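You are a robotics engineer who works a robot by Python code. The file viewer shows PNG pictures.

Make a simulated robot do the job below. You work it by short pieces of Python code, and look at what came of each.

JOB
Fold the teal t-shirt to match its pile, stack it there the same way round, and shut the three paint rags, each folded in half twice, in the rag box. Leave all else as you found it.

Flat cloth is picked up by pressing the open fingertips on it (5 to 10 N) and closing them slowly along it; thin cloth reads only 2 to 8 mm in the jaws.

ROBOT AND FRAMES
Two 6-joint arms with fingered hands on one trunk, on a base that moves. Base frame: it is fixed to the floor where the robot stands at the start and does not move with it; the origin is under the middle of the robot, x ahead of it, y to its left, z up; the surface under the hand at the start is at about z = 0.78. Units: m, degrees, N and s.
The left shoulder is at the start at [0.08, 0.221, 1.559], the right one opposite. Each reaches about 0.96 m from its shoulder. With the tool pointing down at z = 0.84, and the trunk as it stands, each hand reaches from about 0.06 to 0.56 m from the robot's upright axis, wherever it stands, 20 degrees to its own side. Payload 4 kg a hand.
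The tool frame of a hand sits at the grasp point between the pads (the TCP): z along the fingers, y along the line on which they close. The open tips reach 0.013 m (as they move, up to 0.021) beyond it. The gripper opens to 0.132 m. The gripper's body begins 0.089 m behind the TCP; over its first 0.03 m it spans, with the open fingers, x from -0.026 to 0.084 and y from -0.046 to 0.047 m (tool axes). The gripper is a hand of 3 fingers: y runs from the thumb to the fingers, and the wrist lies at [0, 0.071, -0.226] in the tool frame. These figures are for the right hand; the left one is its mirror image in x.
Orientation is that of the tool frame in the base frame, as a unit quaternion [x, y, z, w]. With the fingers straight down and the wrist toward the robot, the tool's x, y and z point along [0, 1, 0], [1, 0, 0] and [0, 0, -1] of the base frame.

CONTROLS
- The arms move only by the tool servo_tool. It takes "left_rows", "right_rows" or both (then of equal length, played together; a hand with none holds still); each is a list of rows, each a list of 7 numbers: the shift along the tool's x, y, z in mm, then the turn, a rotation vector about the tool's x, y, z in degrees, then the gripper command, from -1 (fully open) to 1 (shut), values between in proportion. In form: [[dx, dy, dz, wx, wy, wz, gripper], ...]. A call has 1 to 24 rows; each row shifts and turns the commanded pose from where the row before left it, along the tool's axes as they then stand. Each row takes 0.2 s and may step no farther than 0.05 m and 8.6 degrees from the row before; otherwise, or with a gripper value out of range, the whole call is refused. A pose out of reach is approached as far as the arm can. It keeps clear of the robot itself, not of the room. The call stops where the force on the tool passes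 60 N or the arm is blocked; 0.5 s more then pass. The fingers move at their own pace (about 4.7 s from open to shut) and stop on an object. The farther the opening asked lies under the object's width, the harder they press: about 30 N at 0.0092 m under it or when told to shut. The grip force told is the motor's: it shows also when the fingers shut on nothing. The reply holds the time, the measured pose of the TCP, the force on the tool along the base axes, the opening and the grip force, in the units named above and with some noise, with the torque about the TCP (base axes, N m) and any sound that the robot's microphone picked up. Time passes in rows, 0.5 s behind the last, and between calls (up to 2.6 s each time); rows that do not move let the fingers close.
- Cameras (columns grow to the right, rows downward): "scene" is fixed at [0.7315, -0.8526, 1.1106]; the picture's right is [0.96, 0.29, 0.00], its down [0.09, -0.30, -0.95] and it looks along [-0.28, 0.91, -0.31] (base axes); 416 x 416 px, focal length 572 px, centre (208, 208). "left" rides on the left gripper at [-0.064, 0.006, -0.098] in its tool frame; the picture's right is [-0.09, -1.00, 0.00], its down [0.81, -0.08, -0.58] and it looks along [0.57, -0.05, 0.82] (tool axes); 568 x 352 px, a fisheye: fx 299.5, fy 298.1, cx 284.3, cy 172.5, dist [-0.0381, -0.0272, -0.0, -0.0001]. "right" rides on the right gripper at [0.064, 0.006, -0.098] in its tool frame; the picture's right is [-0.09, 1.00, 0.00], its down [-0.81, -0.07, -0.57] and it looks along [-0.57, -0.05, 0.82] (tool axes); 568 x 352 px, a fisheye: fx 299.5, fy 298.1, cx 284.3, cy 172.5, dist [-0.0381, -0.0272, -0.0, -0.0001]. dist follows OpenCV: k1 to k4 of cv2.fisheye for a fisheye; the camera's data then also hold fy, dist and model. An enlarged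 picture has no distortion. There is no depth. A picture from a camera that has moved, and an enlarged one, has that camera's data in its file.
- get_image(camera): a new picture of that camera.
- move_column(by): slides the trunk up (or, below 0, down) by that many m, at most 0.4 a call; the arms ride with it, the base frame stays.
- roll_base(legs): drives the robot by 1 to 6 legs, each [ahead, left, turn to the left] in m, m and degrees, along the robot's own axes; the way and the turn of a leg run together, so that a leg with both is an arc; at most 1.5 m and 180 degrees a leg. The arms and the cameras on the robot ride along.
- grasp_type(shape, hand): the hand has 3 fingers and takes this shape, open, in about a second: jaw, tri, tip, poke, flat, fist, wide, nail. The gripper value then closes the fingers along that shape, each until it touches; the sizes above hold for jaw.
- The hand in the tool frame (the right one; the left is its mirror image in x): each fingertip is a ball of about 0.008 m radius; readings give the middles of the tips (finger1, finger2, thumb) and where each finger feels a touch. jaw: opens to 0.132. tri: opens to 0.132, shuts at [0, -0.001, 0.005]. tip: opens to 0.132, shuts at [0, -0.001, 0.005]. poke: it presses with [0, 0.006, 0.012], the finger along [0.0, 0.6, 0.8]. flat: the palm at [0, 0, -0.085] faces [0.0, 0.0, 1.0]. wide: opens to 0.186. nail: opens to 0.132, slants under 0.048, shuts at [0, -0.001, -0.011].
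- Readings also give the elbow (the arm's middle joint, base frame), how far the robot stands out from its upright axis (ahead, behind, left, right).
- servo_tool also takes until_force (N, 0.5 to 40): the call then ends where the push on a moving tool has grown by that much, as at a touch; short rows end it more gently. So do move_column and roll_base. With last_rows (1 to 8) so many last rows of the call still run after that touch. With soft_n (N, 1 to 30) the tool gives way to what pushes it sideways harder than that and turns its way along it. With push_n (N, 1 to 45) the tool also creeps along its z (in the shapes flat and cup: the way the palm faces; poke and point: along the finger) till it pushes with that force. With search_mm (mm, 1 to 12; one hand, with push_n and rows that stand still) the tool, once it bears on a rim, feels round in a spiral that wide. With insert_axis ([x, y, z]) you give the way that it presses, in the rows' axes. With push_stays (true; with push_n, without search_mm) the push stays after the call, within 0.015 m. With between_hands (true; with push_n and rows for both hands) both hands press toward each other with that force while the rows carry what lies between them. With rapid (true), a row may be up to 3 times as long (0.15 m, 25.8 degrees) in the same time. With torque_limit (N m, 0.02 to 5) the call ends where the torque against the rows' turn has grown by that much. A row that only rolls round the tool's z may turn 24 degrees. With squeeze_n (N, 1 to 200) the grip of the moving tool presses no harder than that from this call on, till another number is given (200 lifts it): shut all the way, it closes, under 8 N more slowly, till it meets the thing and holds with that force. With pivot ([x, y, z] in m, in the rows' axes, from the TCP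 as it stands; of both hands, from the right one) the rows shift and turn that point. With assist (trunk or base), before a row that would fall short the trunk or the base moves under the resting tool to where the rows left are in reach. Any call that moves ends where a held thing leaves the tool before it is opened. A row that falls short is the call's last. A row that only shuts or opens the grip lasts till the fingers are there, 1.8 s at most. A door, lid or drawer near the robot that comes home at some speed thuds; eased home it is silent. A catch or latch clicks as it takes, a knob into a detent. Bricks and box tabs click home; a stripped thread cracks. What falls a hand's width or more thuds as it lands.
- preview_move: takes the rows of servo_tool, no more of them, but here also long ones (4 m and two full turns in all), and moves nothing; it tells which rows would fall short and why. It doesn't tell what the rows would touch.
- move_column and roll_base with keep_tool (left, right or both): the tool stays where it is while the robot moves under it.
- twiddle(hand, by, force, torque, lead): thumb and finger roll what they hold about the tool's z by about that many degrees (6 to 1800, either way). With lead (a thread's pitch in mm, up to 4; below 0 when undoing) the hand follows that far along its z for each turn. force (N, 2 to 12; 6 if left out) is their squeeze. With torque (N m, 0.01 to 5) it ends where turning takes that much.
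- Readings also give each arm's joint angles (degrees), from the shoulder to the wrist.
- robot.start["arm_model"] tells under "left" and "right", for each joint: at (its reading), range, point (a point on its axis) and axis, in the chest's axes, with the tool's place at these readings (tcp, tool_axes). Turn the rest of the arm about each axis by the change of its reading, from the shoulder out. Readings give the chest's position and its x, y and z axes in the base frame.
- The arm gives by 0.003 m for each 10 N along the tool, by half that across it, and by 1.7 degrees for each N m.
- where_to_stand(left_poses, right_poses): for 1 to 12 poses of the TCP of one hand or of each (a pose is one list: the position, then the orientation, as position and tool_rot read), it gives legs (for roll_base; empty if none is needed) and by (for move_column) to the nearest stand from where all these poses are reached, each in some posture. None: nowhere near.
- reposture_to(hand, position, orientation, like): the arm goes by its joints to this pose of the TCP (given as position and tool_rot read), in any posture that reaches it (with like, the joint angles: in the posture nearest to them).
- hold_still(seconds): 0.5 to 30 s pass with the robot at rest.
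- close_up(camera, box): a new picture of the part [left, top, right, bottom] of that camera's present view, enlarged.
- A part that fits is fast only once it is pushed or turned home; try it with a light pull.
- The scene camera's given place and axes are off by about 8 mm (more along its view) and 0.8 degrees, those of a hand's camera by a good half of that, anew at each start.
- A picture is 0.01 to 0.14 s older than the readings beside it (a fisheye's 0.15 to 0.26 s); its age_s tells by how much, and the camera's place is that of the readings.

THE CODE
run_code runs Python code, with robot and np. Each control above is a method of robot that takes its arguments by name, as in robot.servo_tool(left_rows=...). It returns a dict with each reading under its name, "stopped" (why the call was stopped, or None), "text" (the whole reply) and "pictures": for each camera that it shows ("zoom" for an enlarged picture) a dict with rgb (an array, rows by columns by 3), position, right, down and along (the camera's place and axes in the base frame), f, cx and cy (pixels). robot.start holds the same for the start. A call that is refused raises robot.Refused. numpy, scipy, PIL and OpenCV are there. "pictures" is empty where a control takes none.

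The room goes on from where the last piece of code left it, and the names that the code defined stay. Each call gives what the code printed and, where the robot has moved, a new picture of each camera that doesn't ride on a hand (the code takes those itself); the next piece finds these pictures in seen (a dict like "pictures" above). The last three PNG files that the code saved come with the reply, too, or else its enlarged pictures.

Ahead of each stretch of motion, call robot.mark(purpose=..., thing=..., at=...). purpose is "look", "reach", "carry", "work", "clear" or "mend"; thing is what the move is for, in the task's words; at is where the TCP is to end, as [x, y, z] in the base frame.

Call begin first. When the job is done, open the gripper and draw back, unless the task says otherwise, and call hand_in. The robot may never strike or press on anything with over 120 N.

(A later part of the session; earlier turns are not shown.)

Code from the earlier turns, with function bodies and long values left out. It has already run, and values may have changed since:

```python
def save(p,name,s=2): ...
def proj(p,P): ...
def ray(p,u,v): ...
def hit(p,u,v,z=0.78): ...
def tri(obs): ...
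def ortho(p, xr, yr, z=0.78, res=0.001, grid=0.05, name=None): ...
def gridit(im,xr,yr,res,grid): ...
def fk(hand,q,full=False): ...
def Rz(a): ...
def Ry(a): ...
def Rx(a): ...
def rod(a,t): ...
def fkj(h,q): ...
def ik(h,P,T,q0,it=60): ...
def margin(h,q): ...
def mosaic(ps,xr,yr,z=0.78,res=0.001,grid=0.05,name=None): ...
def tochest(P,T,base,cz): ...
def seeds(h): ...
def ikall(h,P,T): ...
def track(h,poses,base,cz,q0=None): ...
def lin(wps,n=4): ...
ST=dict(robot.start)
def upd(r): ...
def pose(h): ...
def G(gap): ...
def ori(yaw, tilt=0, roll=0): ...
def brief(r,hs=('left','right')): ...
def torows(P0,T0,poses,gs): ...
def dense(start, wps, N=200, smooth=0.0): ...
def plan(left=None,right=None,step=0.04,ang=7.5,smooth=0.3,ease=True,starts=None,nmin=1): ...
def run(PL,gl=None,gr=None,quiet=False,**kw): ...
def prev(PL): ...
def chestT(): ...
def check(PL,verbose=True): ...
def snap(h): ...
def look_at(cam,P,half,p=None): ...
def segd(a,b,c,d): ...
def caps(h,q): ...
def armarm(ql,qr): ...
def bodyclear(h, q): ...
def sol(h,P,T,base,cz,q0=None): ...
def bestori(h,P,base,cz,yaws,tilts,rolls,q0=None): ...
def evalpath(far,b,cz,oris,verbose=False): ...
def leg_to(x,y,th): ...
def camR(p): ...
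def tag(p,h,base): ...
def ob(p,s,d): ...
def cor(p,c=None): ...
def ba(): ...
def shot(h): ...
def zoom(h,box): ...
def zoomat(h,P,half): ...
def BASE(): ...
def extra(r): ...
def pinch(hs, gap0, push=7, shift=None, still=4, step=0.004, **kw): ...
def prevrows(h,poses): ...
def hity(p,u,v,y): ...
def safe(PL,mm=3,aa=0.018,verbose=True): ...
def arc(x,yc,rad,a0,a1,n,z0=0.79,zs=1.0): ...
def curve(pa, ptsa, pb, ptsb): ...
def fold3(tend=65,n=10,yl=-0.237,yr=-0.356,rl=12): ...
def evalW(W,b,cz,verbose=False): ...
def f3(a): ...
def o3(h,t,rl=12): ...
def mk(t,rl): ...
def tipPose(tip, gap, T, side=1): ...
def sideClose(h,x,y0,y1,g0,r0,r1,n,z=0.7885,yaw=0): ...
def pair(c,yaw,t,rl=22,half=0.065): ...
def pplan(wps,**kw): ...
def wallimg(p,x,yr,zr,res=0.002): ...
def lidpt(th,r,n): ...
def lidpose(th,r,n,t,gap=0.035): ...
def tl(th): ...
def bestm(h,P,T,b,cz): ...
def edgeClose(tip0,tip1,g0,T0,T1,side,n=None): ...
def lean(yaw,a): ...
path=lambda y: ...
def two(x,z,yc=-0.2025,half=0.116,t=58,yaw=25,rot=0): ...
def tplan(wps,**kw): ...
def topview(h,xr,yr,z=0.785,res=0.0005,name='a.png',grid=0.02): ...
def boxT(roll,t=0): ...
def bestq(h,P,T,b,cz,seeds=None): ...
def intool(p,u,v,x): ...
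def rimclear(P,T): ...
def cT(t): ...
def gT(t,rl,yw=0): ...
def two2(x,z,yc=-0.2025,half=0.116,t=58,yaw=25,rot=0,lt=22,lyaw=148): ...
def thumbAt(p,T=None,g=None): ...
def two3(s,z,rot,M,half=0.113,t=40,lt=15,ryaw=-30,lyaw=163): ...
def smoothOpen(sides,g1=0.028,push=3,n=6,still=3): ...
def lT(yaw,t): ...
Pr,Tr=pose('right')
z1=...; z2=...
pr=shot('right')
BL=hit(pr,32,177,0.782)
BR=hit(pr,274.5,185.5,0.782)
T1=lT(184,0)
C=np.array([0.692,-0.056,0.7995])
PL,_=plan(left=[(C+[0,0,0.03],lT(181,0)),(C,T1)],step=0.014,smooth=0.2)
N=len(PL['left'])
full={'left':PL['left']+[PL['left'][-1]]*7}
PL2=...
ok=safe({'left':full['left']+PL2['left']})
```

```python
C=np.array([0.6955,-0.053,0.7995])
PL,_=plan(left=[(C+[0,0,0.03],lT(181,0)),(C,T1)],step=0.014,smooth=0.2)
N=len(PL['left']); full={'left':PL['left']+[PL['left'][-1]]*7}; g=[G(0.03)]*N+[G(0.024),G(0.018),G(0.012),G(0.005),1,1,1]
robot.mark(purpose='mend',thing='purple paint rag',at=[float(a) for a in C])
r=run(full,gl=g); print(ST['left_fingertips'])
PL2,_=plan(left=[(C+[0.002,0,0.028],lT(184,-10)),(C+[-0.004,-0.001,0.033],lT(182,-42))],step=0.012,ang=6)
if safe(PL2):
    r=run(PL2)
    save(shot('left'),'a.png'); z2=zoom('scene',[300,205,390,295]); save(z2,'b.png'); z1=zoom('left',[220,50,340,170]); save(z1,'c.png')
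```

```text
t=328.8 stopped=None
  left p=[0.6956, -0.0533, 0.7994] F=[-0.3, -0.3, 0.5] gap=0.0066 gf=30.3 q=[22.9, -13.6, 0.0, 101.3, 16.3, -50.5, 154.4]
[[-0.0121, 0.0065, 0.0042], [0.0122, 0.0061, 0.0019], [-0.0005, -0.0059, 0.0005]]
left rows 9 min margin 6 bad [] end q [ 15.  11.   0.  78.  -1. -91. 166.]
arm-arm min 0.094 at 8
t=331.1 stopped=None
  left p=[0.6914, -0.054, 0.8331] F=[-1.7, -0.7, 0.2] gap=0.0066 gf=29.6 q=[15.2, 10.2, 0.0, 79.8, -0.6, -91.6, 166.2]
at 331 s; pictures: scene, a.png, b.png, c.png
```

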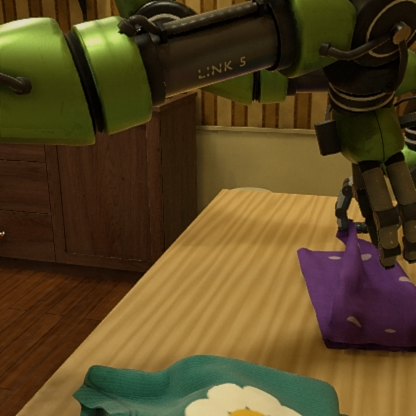

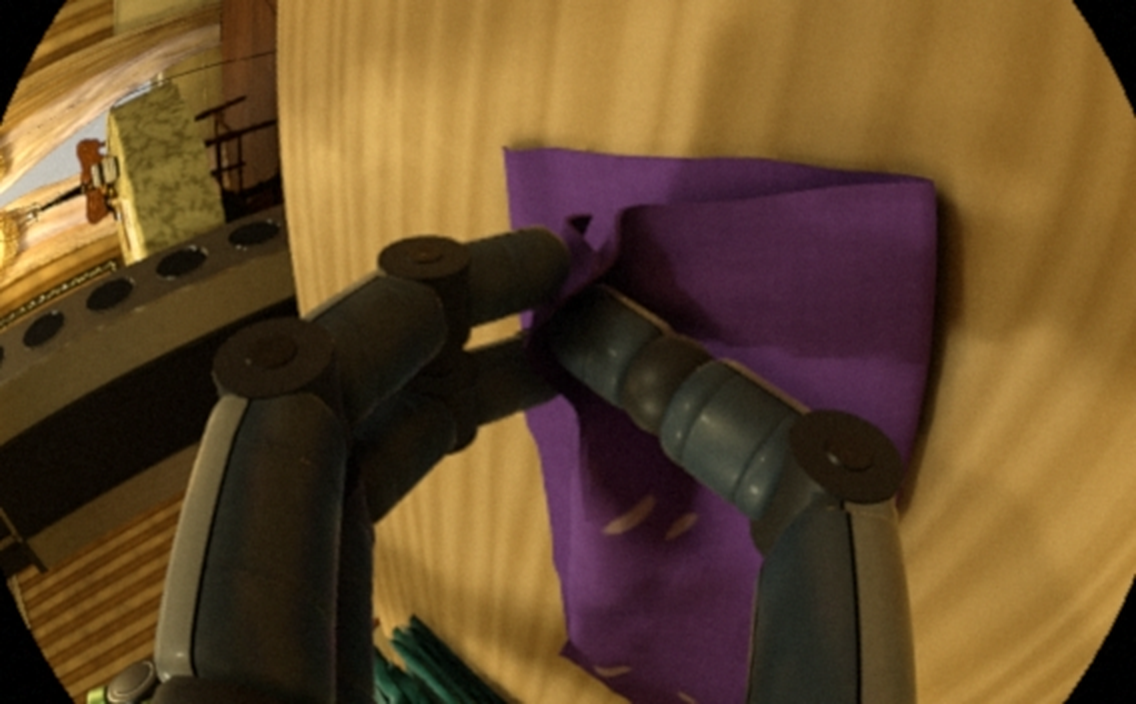

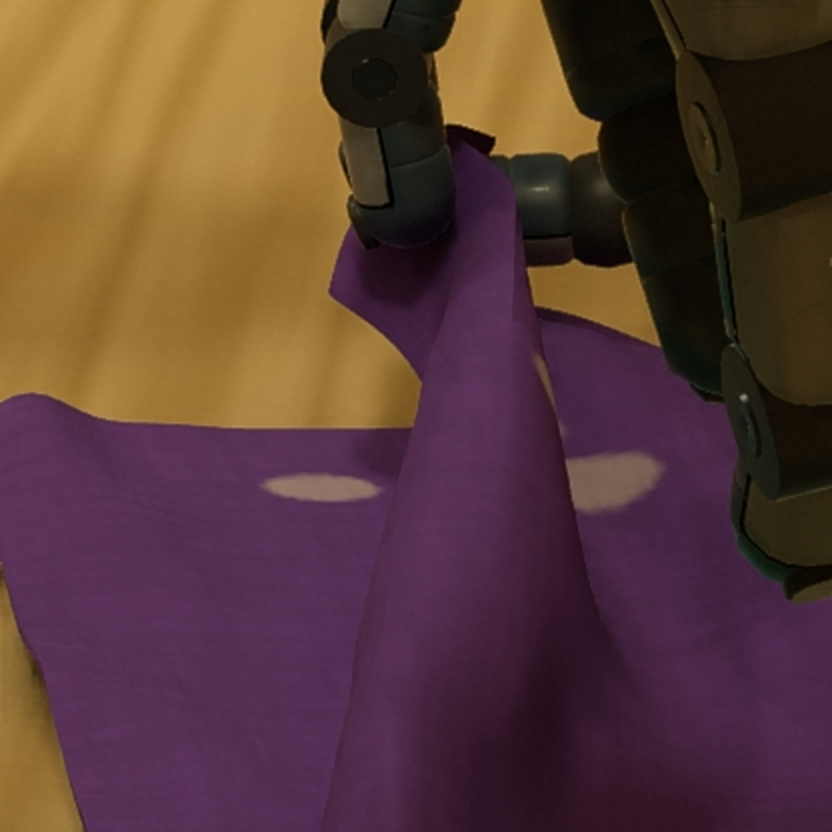

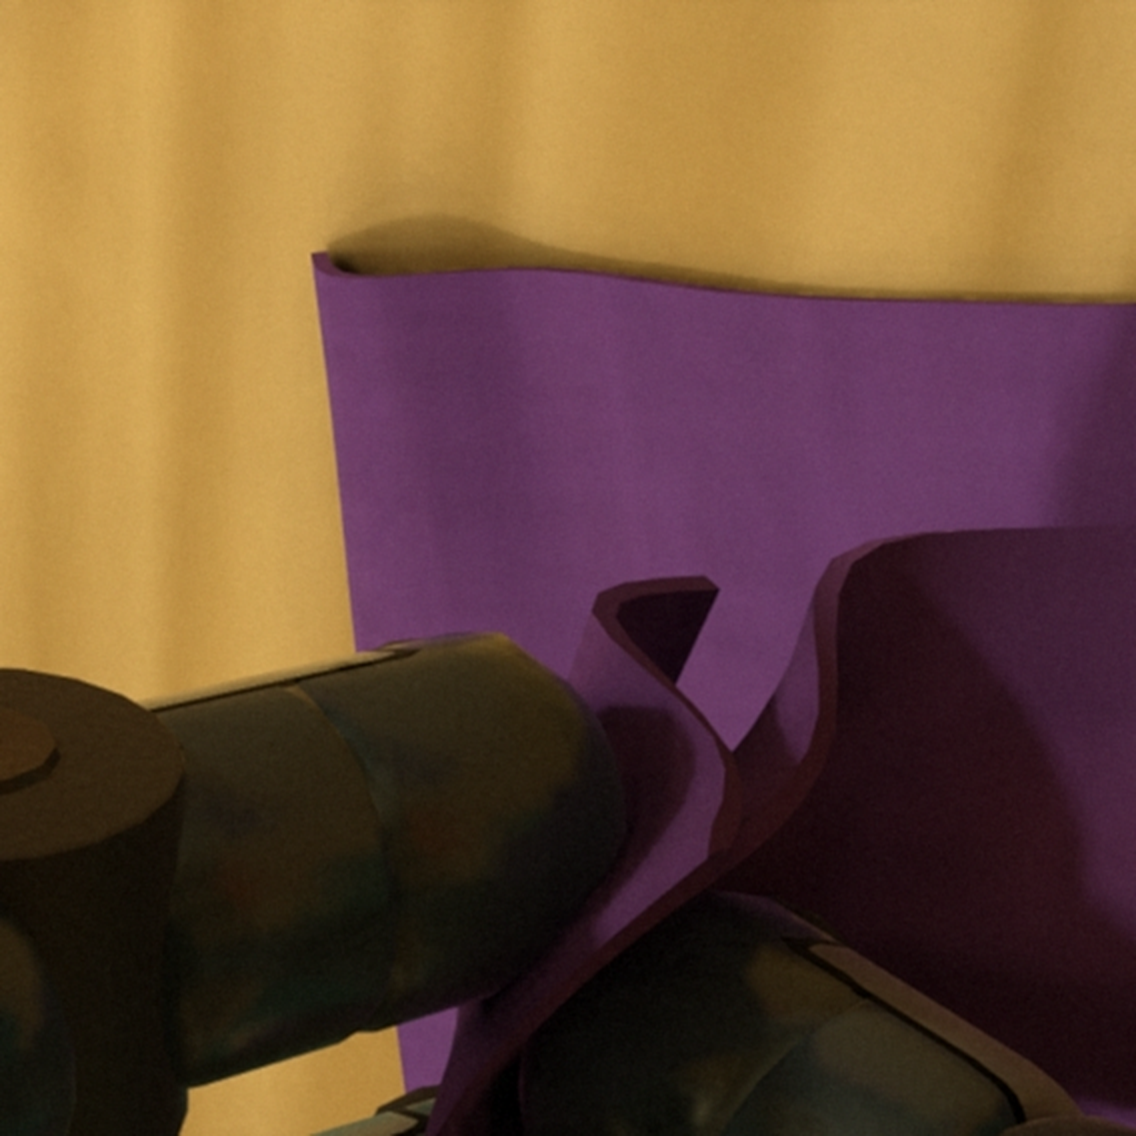

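```python
pl=shot('left'); pr=shot('right')
Kc=tri([(z2,165.5,145.5),(z1,356,290)]); print('corner',Kc)
BL=hit(z1,158,127,0.782); fl=hit(pl,467,91,0.787); print('BL',BL,'fold',fl)
save(pr,'a.png'); P0,T0=pose('left'); print([(P0+T0@np.array(t)).round(4) for t in ST['left_fingertips']])
print('main wall',hit(z1,440,270,0.81),hit(z1,567,263,0.805))
```

```text
corner (array([ 0.6753, -0.0418,  0.808 ]), [0.0008995742236180675, 0.0008995742236182297])
BL [ 0.6166 -0.0462  0.782 ] fold [ 0.7402 -0.01    0.787 ]
[array([ 0.6834, -0.0422,  0.8344]), array([ 0.6868, -0.0661,  0.8354]), array([ 0.6954, -0.0533,  0.8288])]
main wall [ 0.6852 -0.0351  0.81  ] [ 0.6954 -0.0317  0.805 ]
at 331 s; pictures: a.png
```

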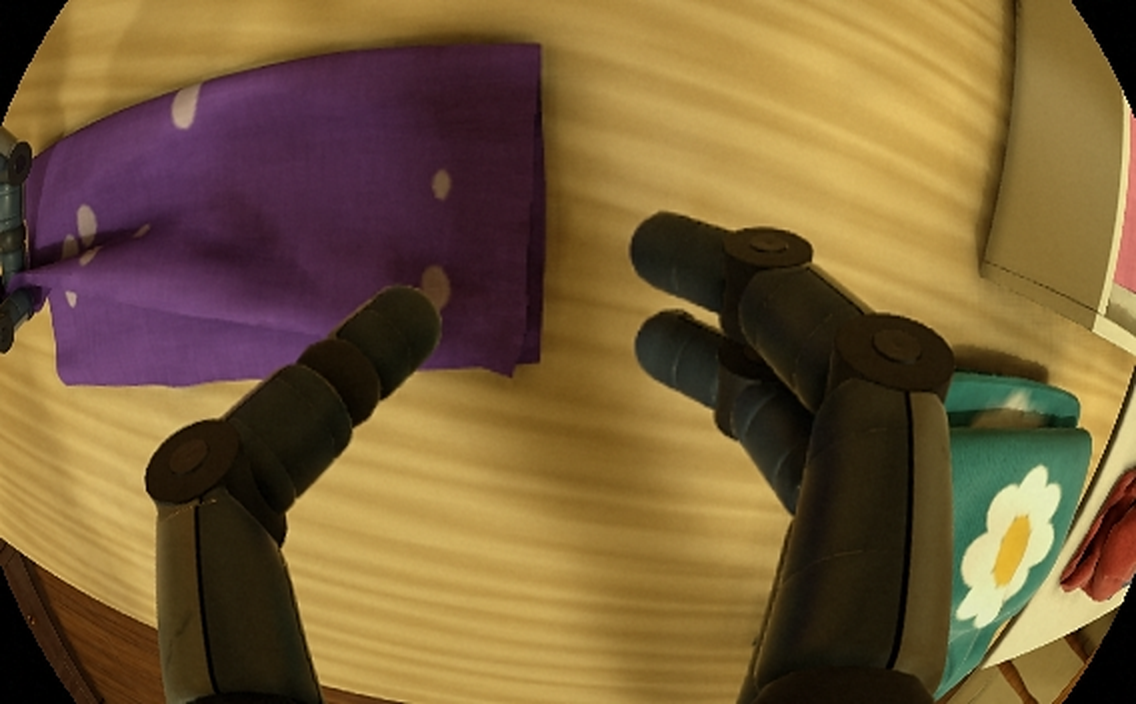

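```python
ub=Rz(16.3)@np.array([1,0,0.]); vb=Rz(16.3)@np.array([0,1,0.])
def at(s,z,lat=-0.020): p_=BL+s*ub+lat*vb; return np.array([p_[0],p_[1],z])
print(((pose('left')[0]-BL)@vb).round(3),at(0.07,0.795))
PL,_=plan(left=[(at(0.060,0.809,-0.022),lT(183,-40)),(at(0.069,0.801),lT(187,-16)),(at(0.072,0.7947),lT(190,2))],step=0.006,ang=5,smooth=0.2)
Pe,Te=PL['left'][-1]
op=[(Pe+Te[:,1]*0.021*k/7+np.array([0,0,0.001*k/7]),Te) for k in range(1,8)]
full={'left':PL['left']+[PL['left'][-1]]+op+[op[-1]]*2}; g=[1.0]*len(PL['left'])+[G(0.003)]+[G(0.004+0.034*k/7) for k in range(1,8)]+[G(0.038)]*2
if safe(full):
    robot.mark(purpose='mend',thing='purple paint rag',at=[float(a) for a in op[-1][0]])
    r=run(full,gl=g)
    save(shot('left'),'a.png'); z2=zoom('scene',[280,215,390,325]); save(z2,'b.png'); save(shot('right'),'c.png')
```

```text
-0.028 [ 0.6894 -0.0458  0.795 ]
left rows 24 min margin 6 bad [] end q [ 24. -18.   0. 103.  14. -45. 159.]
arm-arm min 0.094 at 0
t=336.4 stopped=None
  left p=[0.6719, -0.0487, 0.7961] F=[1.8, 0.0, 5.4] gap=0.0364 gf=0.0 q=[24.6, -17.9, 0.0, 103.7, 14.2, -45.5, 158.5]
at 337 s; pictures: scene, a.png, b.png, c.png
```

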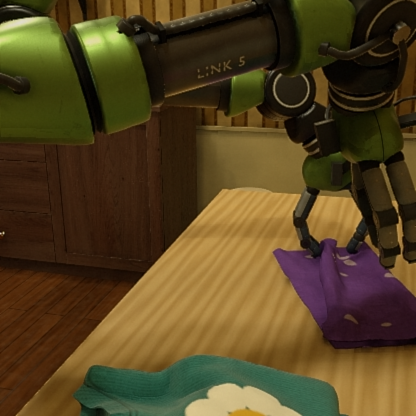

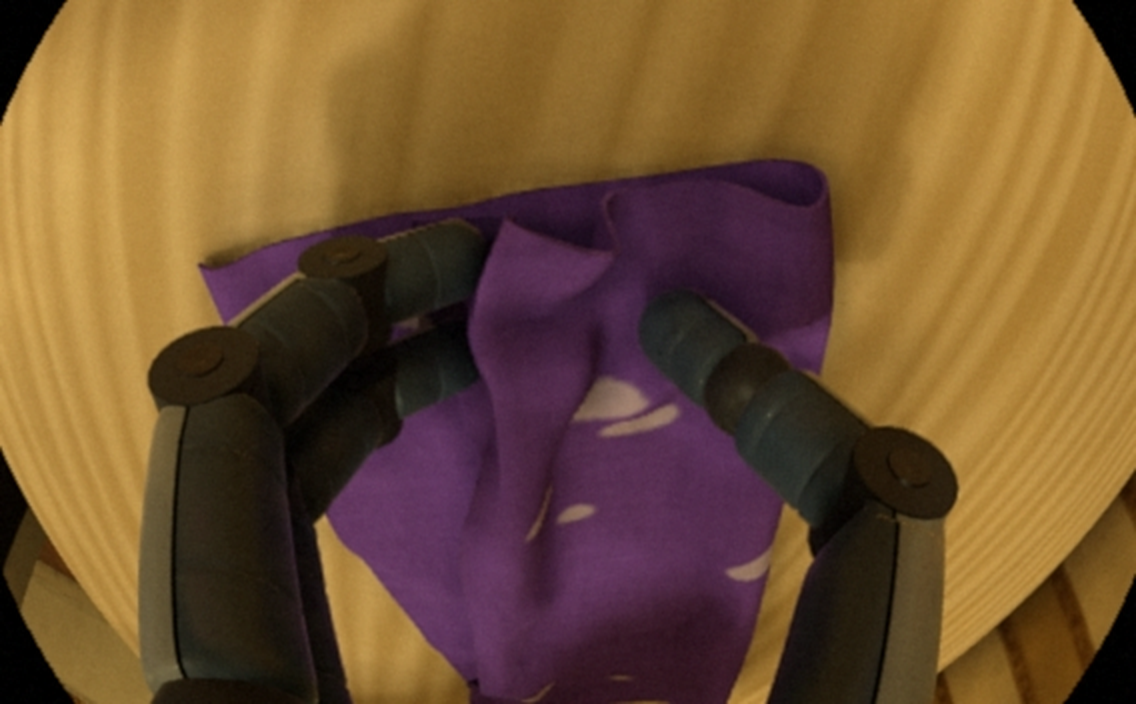

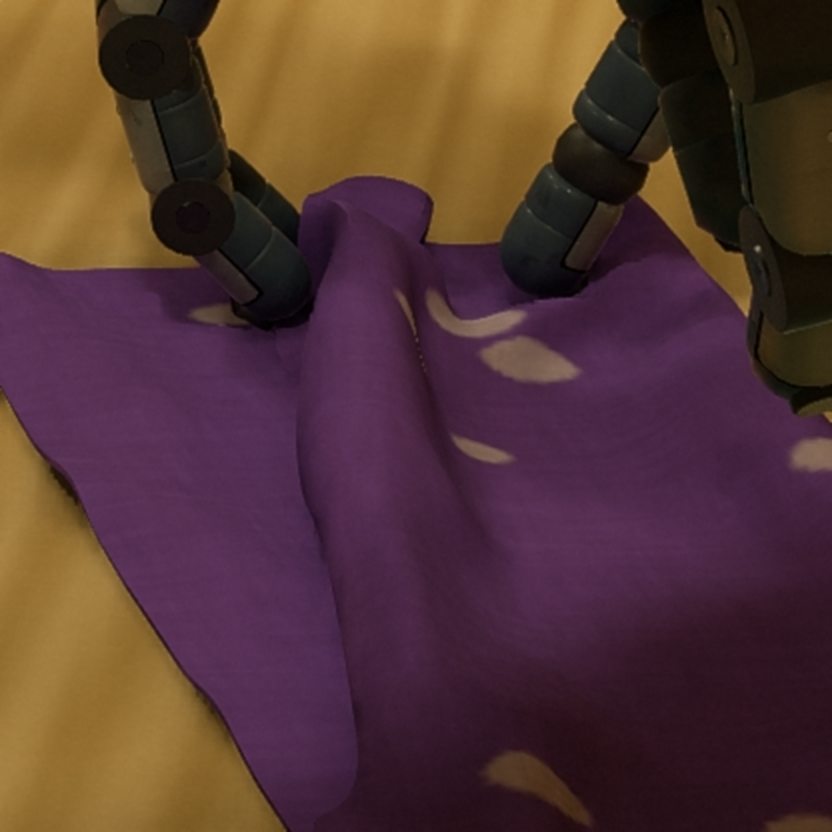

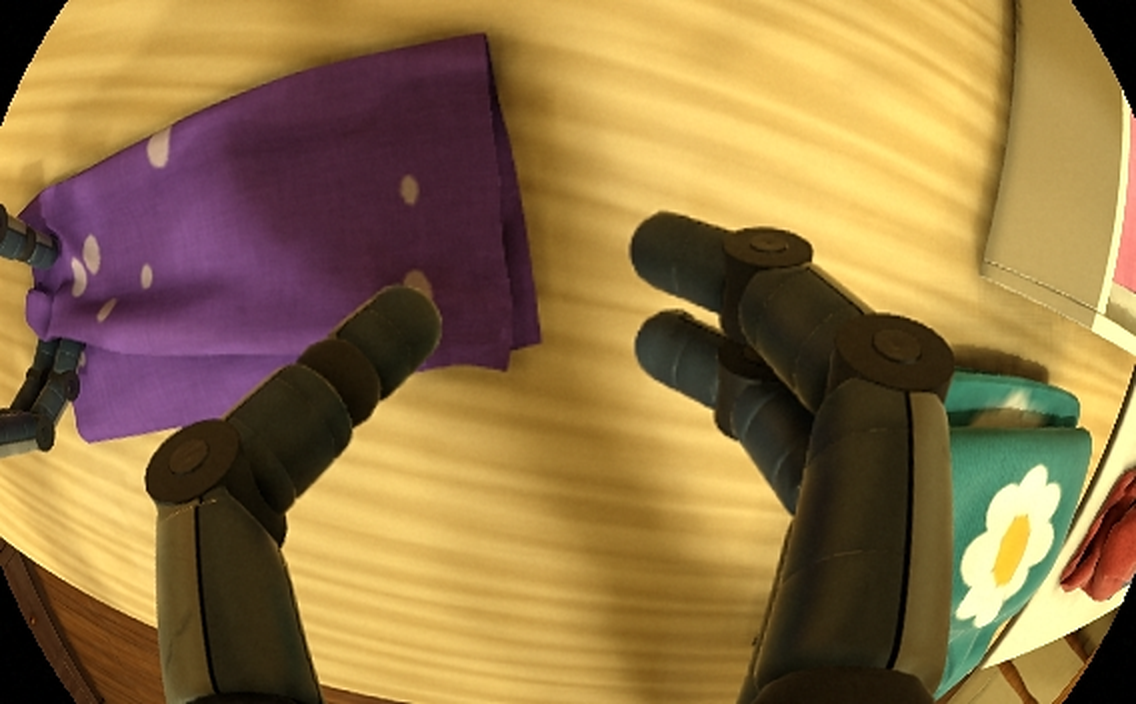

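```python
pl=shot('left'); pr=shot('right'); P0,T0=pose('left'); tips=[(P0+T0@np.array(t)) for t in ST['left_fingertips']]; print([t.round(4) for t in tips],ST.get('left_touch'),r.get('left_touch'))
BL=hit(pl,100,133,0.782); BR=hit(pr,270,171,0.782); TR_=hit(pr,253.5,185,0.787); fr=hit(pr,243,17,0.787); fl=hit(pl,414,95,0.792)
d=BL-BR; rot=np.degrees(np.arctan2(-d[0],d[1])); ub=Rz(rot)@np.array([1,0,0.]); vb=Rz(rot)@np.array([0,1,0.])
print('BL',BL,'BR',BR,'TR',TR_,'fr',fr,'fl',fl,'rot',rot)
for n,p_ in [('f1',tips[0]),('f2',tips[1]),('thumb',tips[2]),('fl',fl),('fr',fr),('TR',TR_),('BR',BR)]: print(n,((p_-BL)@ub).round(3),((p_-BL)@vb).round(3))
z1=zoom('left',[170,60,330,200]); save(z1,'a.png'); z3=zoom('left',[290,55,440,195]); save(z3,'b.png'); save(zoom('right',[0,85,75,200]),'c.png')
```

```text
[array([ 0.646 , -0.0409,  0.7912]), array([ 0.6493, -0.0641,  0.7894]), array([ 0.6991, -0.044 ,  0.7938])] [None, None, [-0.002, -0.0271, 0.0147]] None
BL [ 0.586  -0.0603  0.782 ] BR [ 0.7005 -0.3052  0.782 ] TR [ 0.6875 -0.2942  0.787 ] fr [ 0.8166 -0.2569  0.787 ] fl [ 0.7131 -0.0074  0.792 ] rot 25.068269721174275
f1 0.063 -0.008
f2 0.056 -0.03
thumb 0.109 -0.033
fl 0.138 -0.006
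fr 0.126 -0.276
TR -0.007 -0.255
BR -0.0 -0.27
at 337 s; pictures: a.png, b.png, c.png
```

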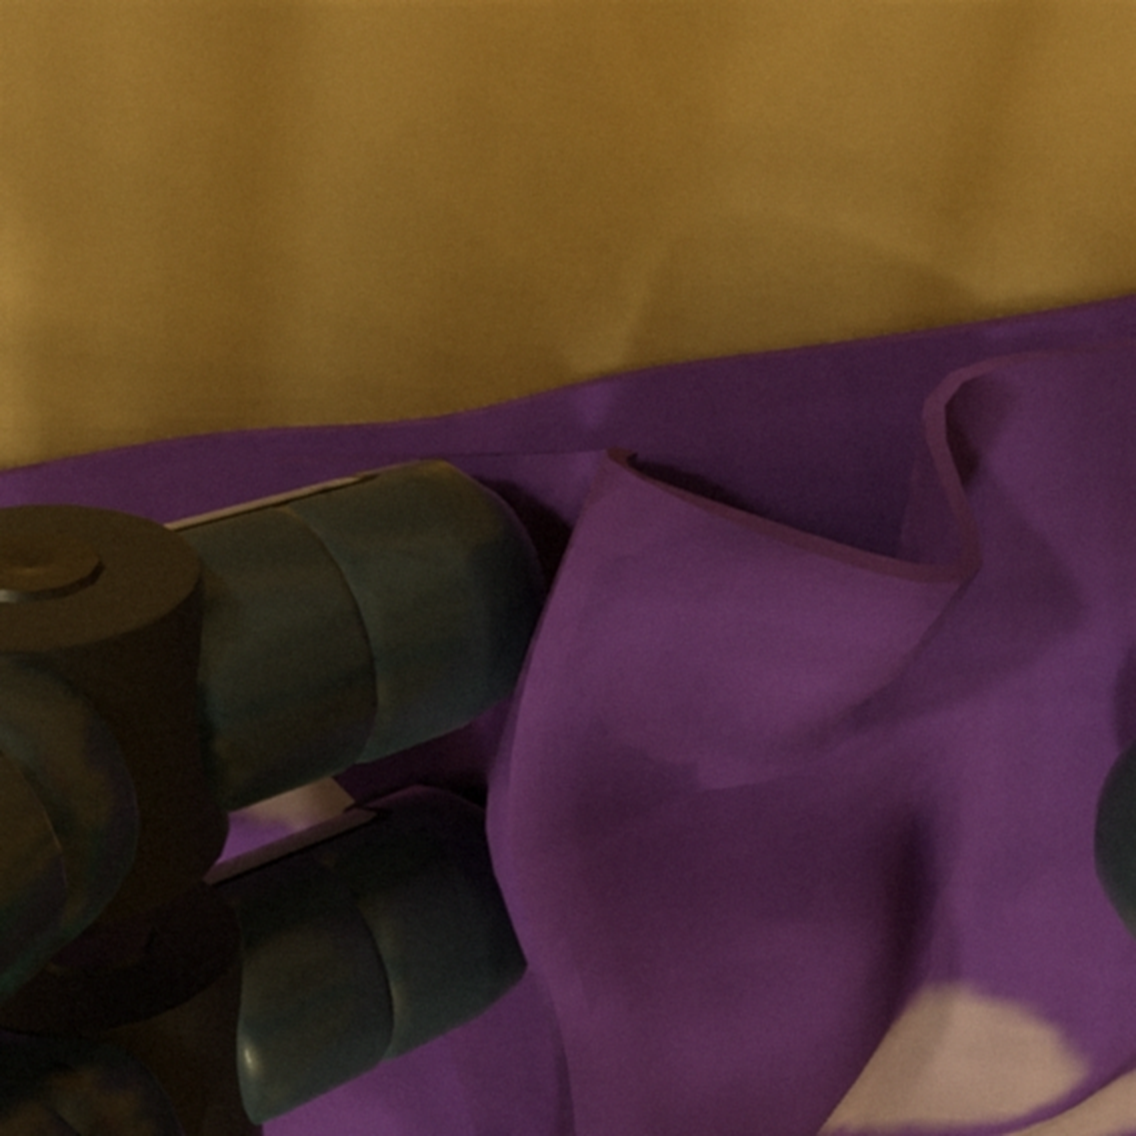

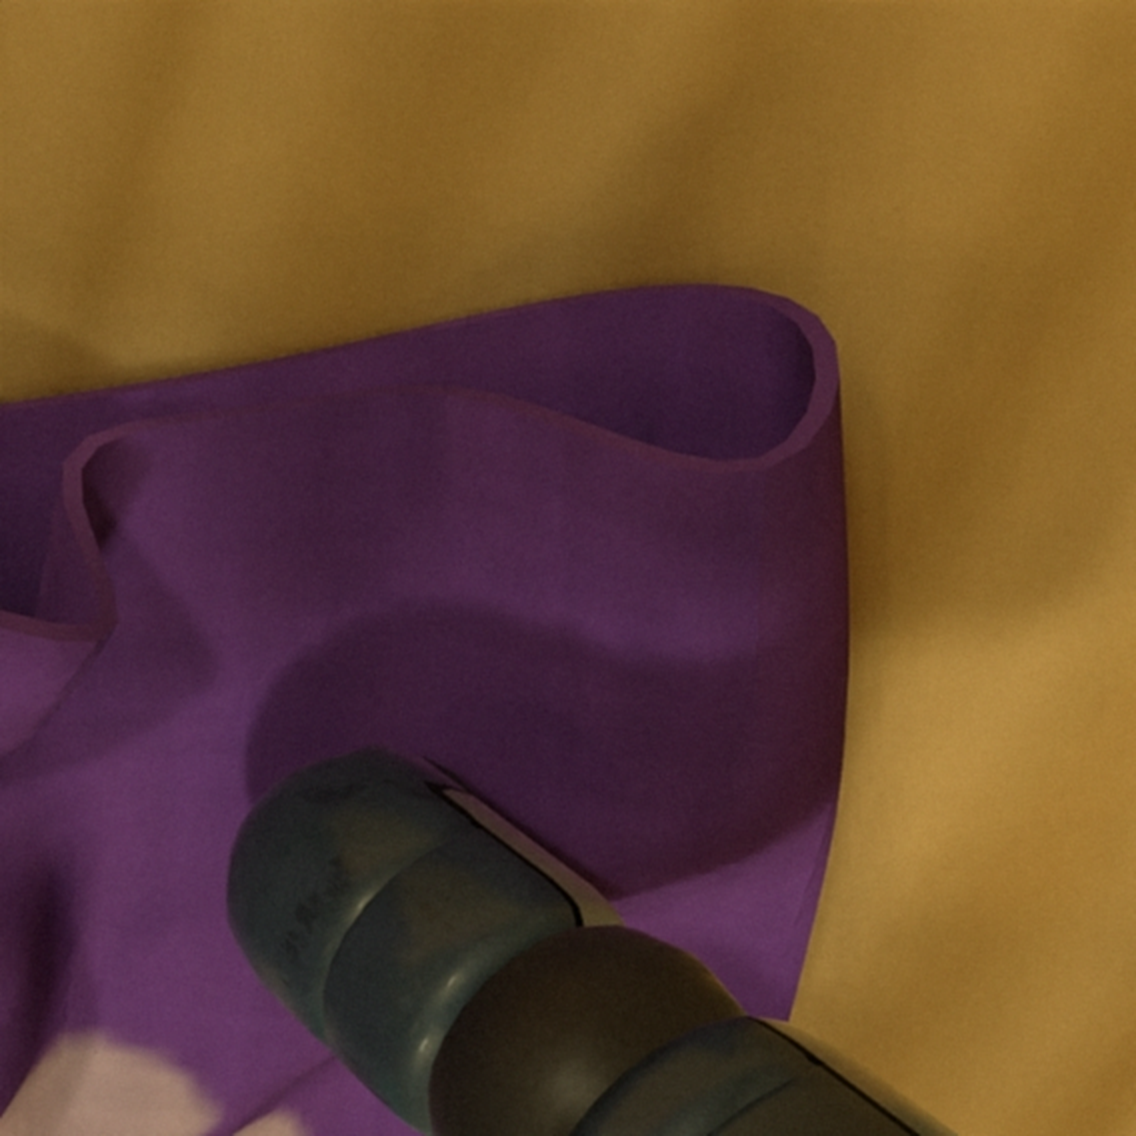

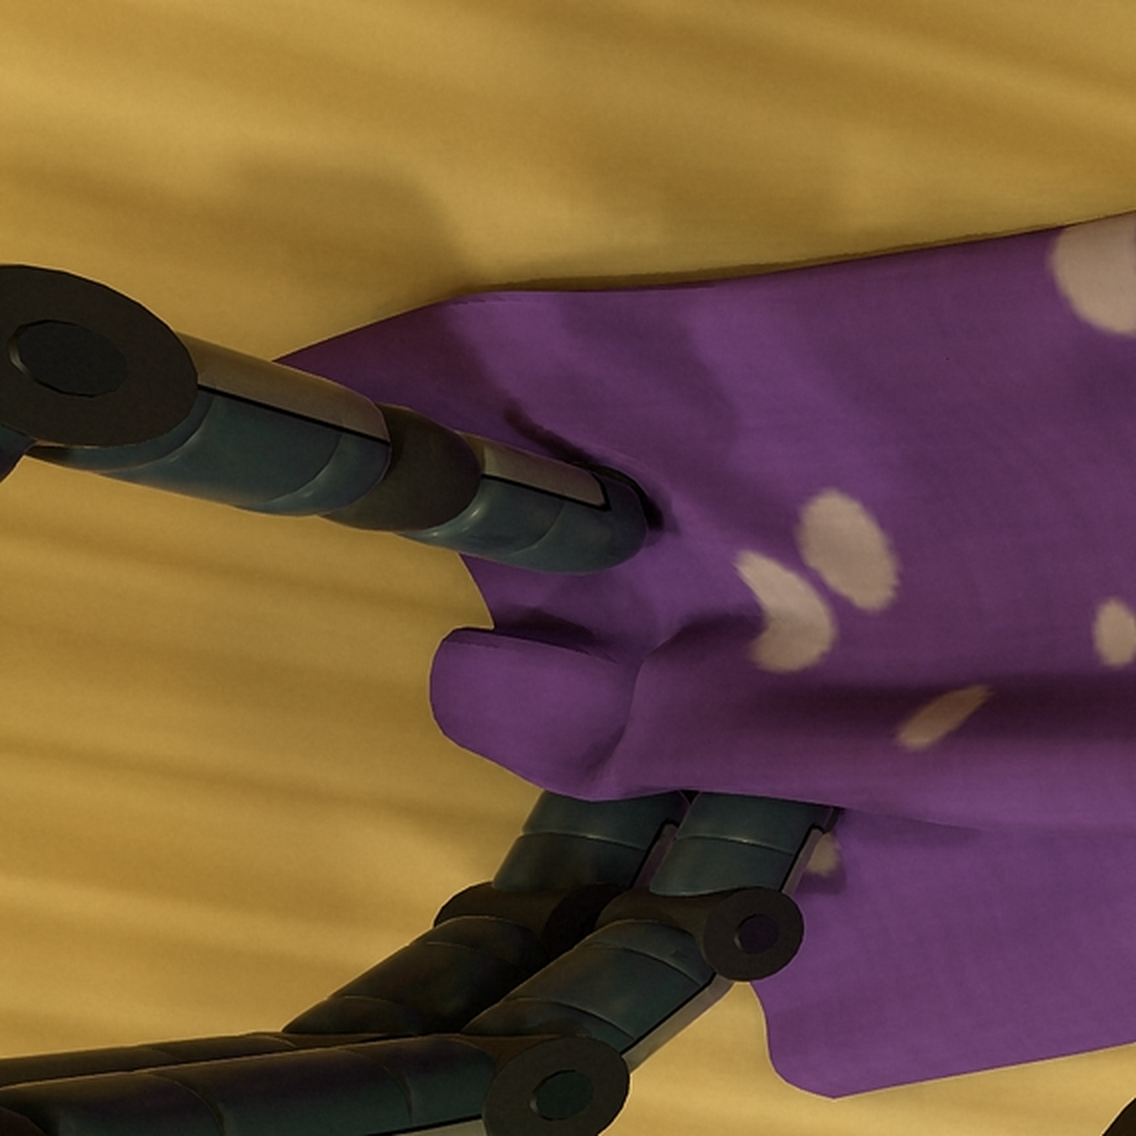

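```python
th=np.array([0.6991,-0.044,0.7890]); g0=0.037
def spanPose(g,zf=0.7903):
    d=g+0.016; t=-np.degrees(np.arcsin((zf+0.0055-th[2]-0.0037)/d)); T=lT(190,t)
    return (th+(d/2+0.0008)*T[:,1]-0.0037*T[:,2],T)
a=spanPose(g0); P0,T0=pose('left')
robot.mark(purpose='mend',thing='purple paint rag',at=[float(v) for v in spanPose(0.08)[0]])
PL,_=plan(left=[a],step=0.002,ang=2.5,ease=False); PL['left']+=[a]
r=run(PL); P0,T0=pose('left'); print([(P0+T0@np.array(t)).round(4) for t in ST['left_fingertips']],r.get('left_touch'),r.get('left_moment'))
gl_=list(np.linspace(g0,0.078,9)[1:]); PL={'left':[spanPose(g) for g in gl_]+[spanPose(gl_[-1])]*2}
if safe(PL) and r.get('left_touch') and r['left_touch'][2] is not None:
    r=run(PL,gl=[G(g) for g in gl_]+[G(gl_[-1])]*2); print(r.get('left_touch'))
save(shot('left'),'a.png'); z2=zoom('scene',[260,215,400,345]); save(z2,'b.png'); save(shot('right'),'c.png')
```

```text
t=338.1 stopped=None
  left p=[0.6723, -0.0487, 0.796] F=[0.2, 0.8, 8.1] gap=0.0387 gf=0.0 q=[23.4, -15.2, 0.0, 102.5, 10.6, -51.3, 162.0]
[array([ 0.6412, -0.0422,  0.7908]), array([ 0.6472, -0.0655,  0.7913]), array([ 0.6991, -0.0442,  0.7912])] None [0.06, -0.26, 0.02]
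left rows 10 min margin 10 bad [] end q [ 24. -18.   0. 104.  12. -50. 160.]
arm-arm min 0.131 at 0
at 338 s; pictures: scene, a.png, b.png, c.png
```

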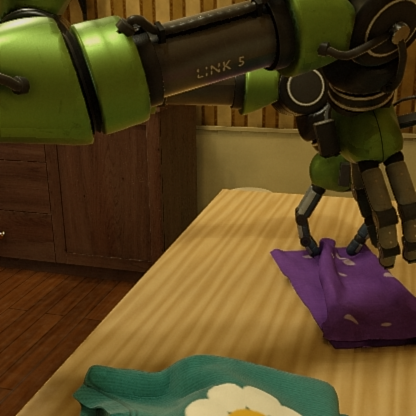

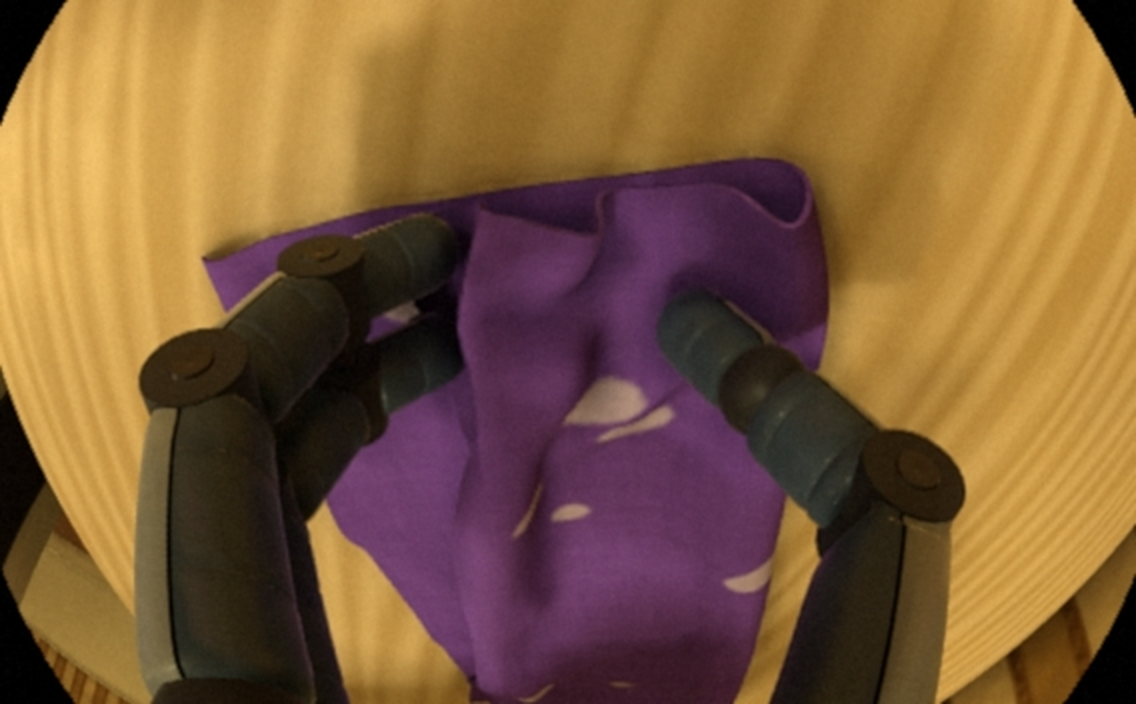

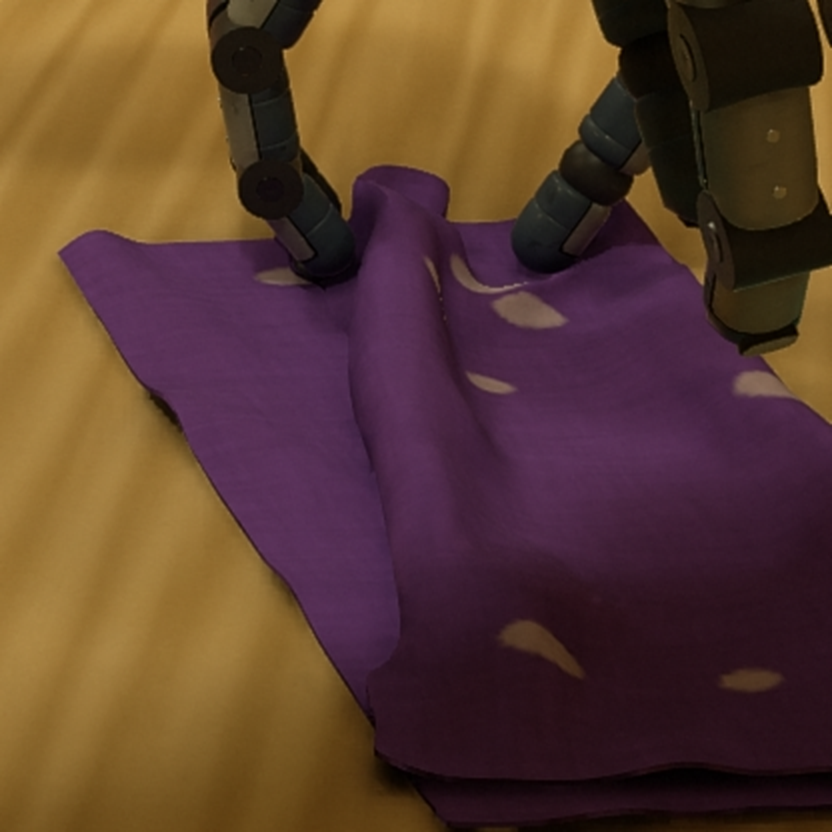

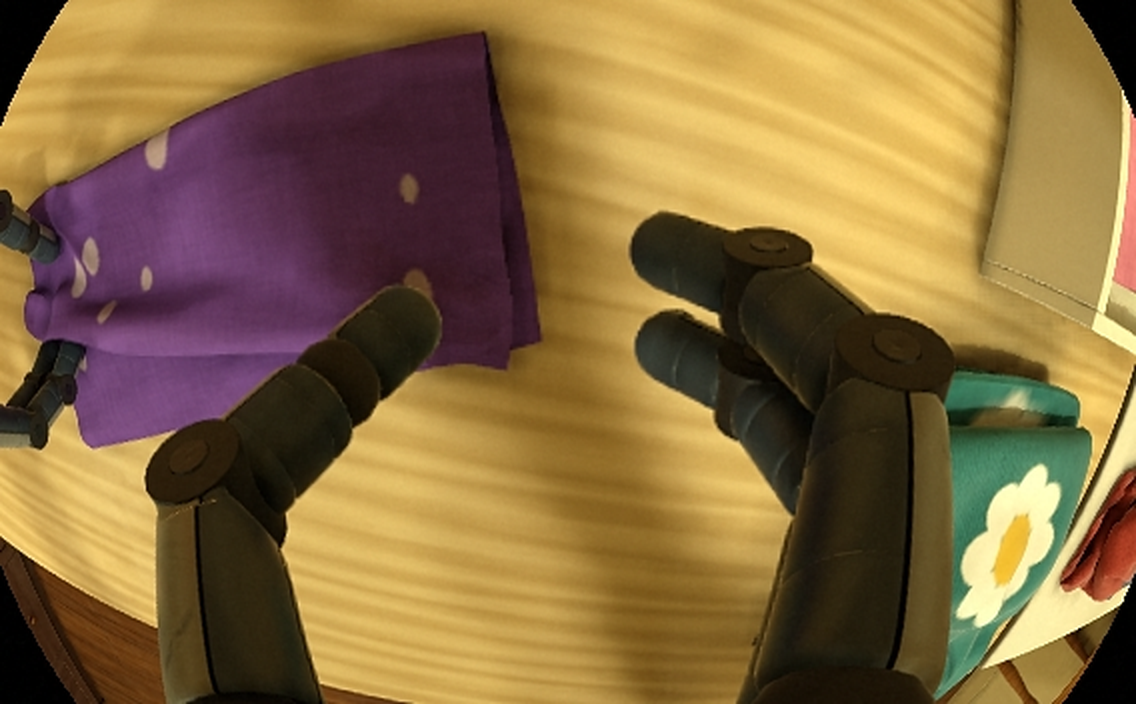

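```python
th[2]=0.7894
gl_=list(np.linspace(0.040,0.078,9)[1:]); PL={'left':[spanPose(g,0.7895) for g in gl_]+[spanPose(gl_[-1],0.7895)]*2}
r=run(PL,gl=[G(g) for g in gl_]+[G(gl_[-1])]*2); print(r.get('left_moment')); P0,T0=pose('left'); print([(P0+T0@np.array(t)).round(4) for t in ST['left_fingertips']])
save(shot('left'),'a.png'); z2=zoom('scene',[240,215,400,355]); save(z2,'b.png'); save(shot('right'),'c.png')
```

```text
t=340.7 stopped=None
  left p=[0.6525, -0.0526, 0.7938] F=[1.9, 0.0, 7.8] gap=0.0468 gf=3.1 q=[25.2, -18.9, 0.0, 104.8, 13.2, -48.8, 159.2]
[0.05, -0.16, -0.01]
[array([ 0.6234, -0.046 ,  0.79  ]), array([ 0.6283, -0.0682,  0.7905]), array([ 0.6847, -0.0468,  0.7904])]
at 341 s; pictures: scene, a.png, b.png, c.png
```

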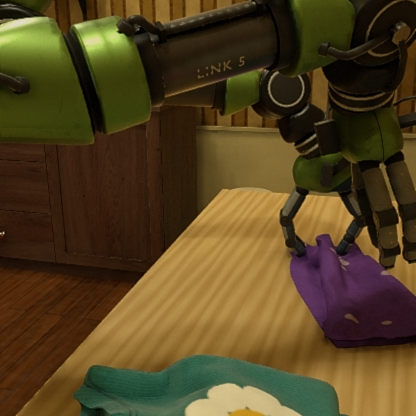

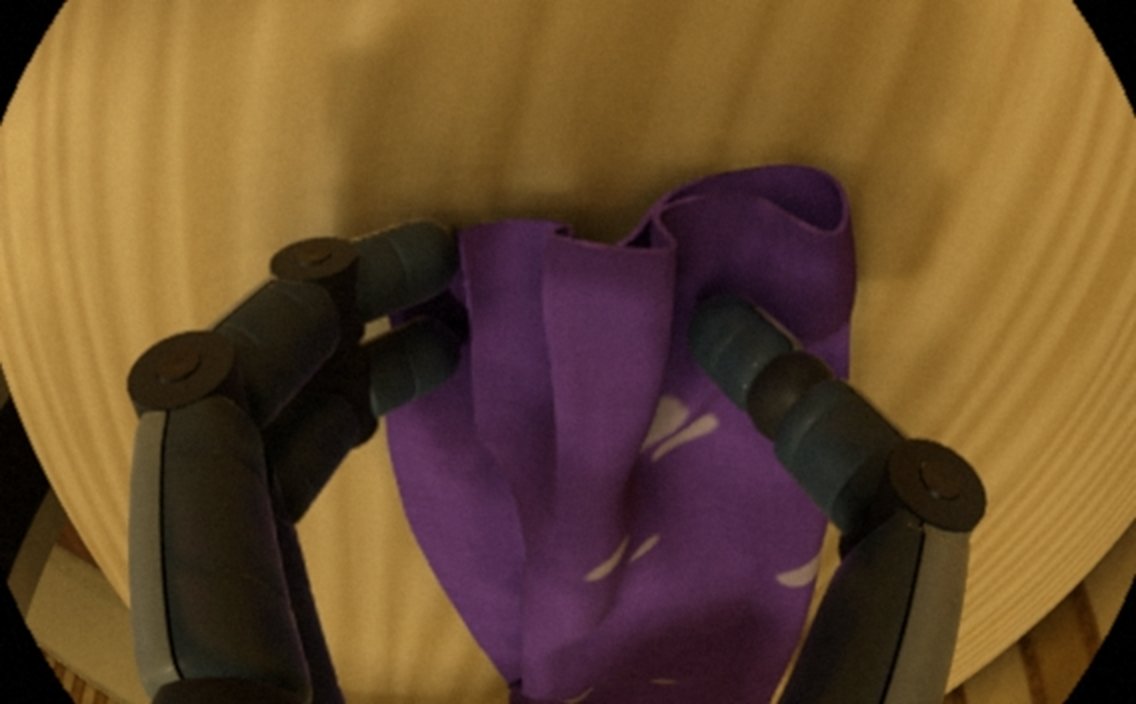

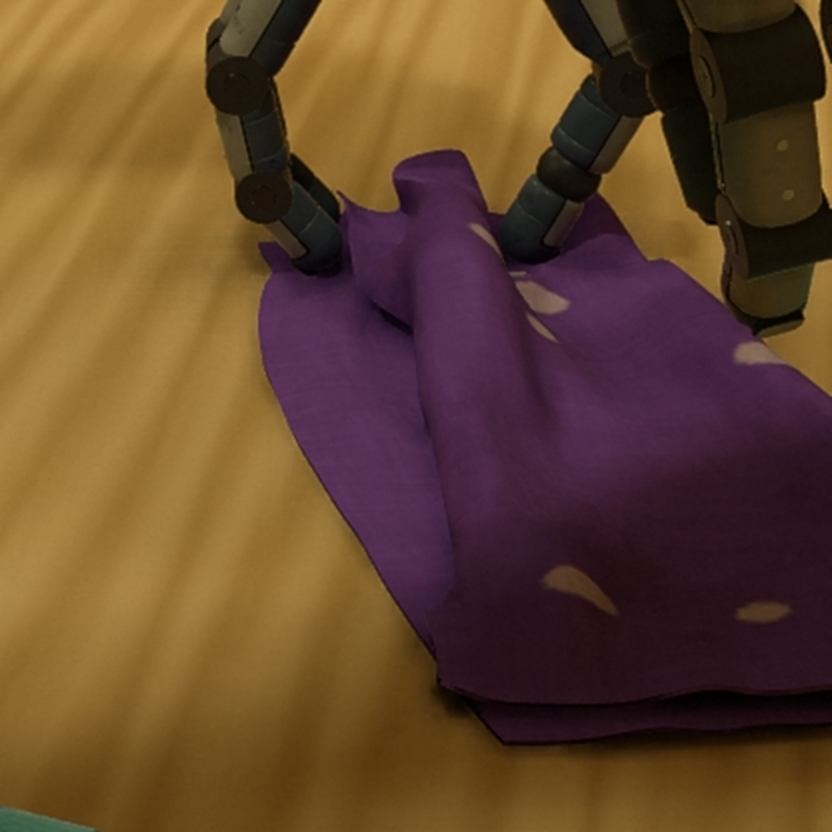

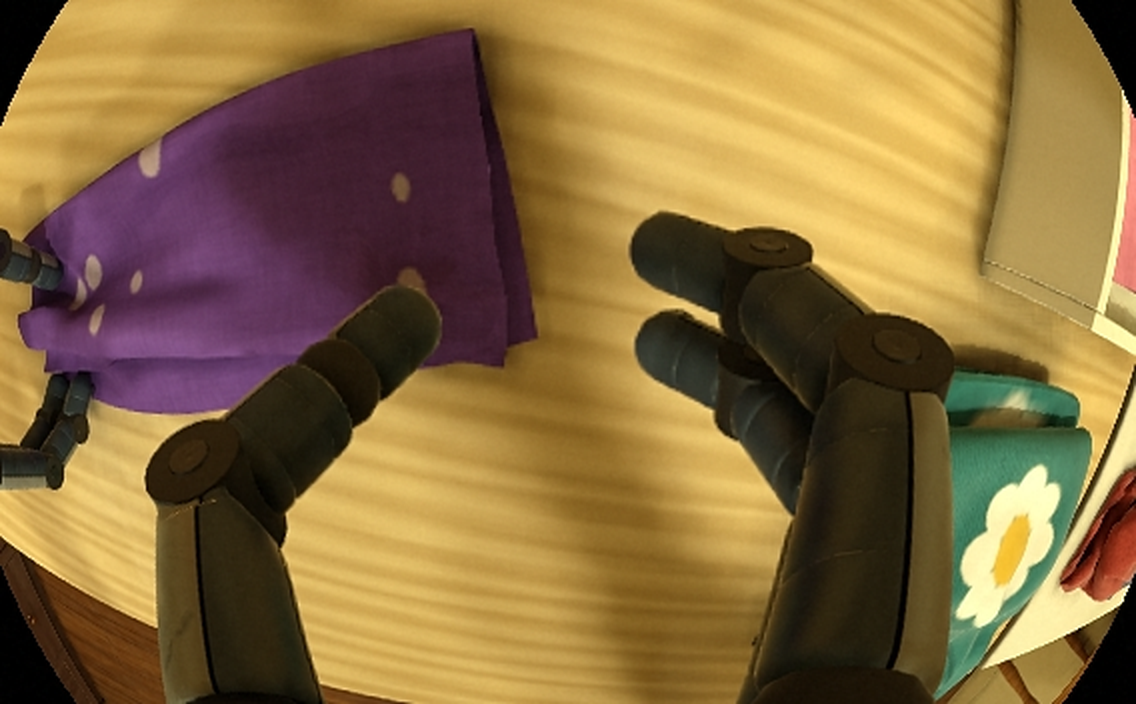

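```python
P0,T0=pose('left')
PL={'left':[(P0+np.array([0,0,0.0007*min(k,3)]),T0) for k in range(1,7)]}
robot.mark(purpose='mend',thing='purple paint rag',at=[float(v) for v in P0])
r=run(PL); print(r.get('left_moment')); P0,T0=pose('left'); print([(P0+T0@np.array(t)).round(4) for t in ST['left_fingertips']])
save(shot('left'),'a.png'); z2=zoom('scene',[240,215,400,355]); save(z2,'b.png'); save(shot('right'),'c.png')
```

```text
t=342.1 stopped=None
  left p=[0.6522, -0.0526, 0.7949] F=[0.8, -0.2, 7.2] gap=0.043 gf=0.7 q=[25.2, -18.9, 0.0, 105.0, 13.1, -49.1, 159.3]
[0.03, -0.23, -0.03]
[array([ 0.6245, -0.0457,  0.7907]), array([ 0.6289, -0.0691,  0.7907]), array([ 0.6849, -0.047 ,  0.791 ])]
at 342 s; pictures: scene, a.png, b.png, c.png
```

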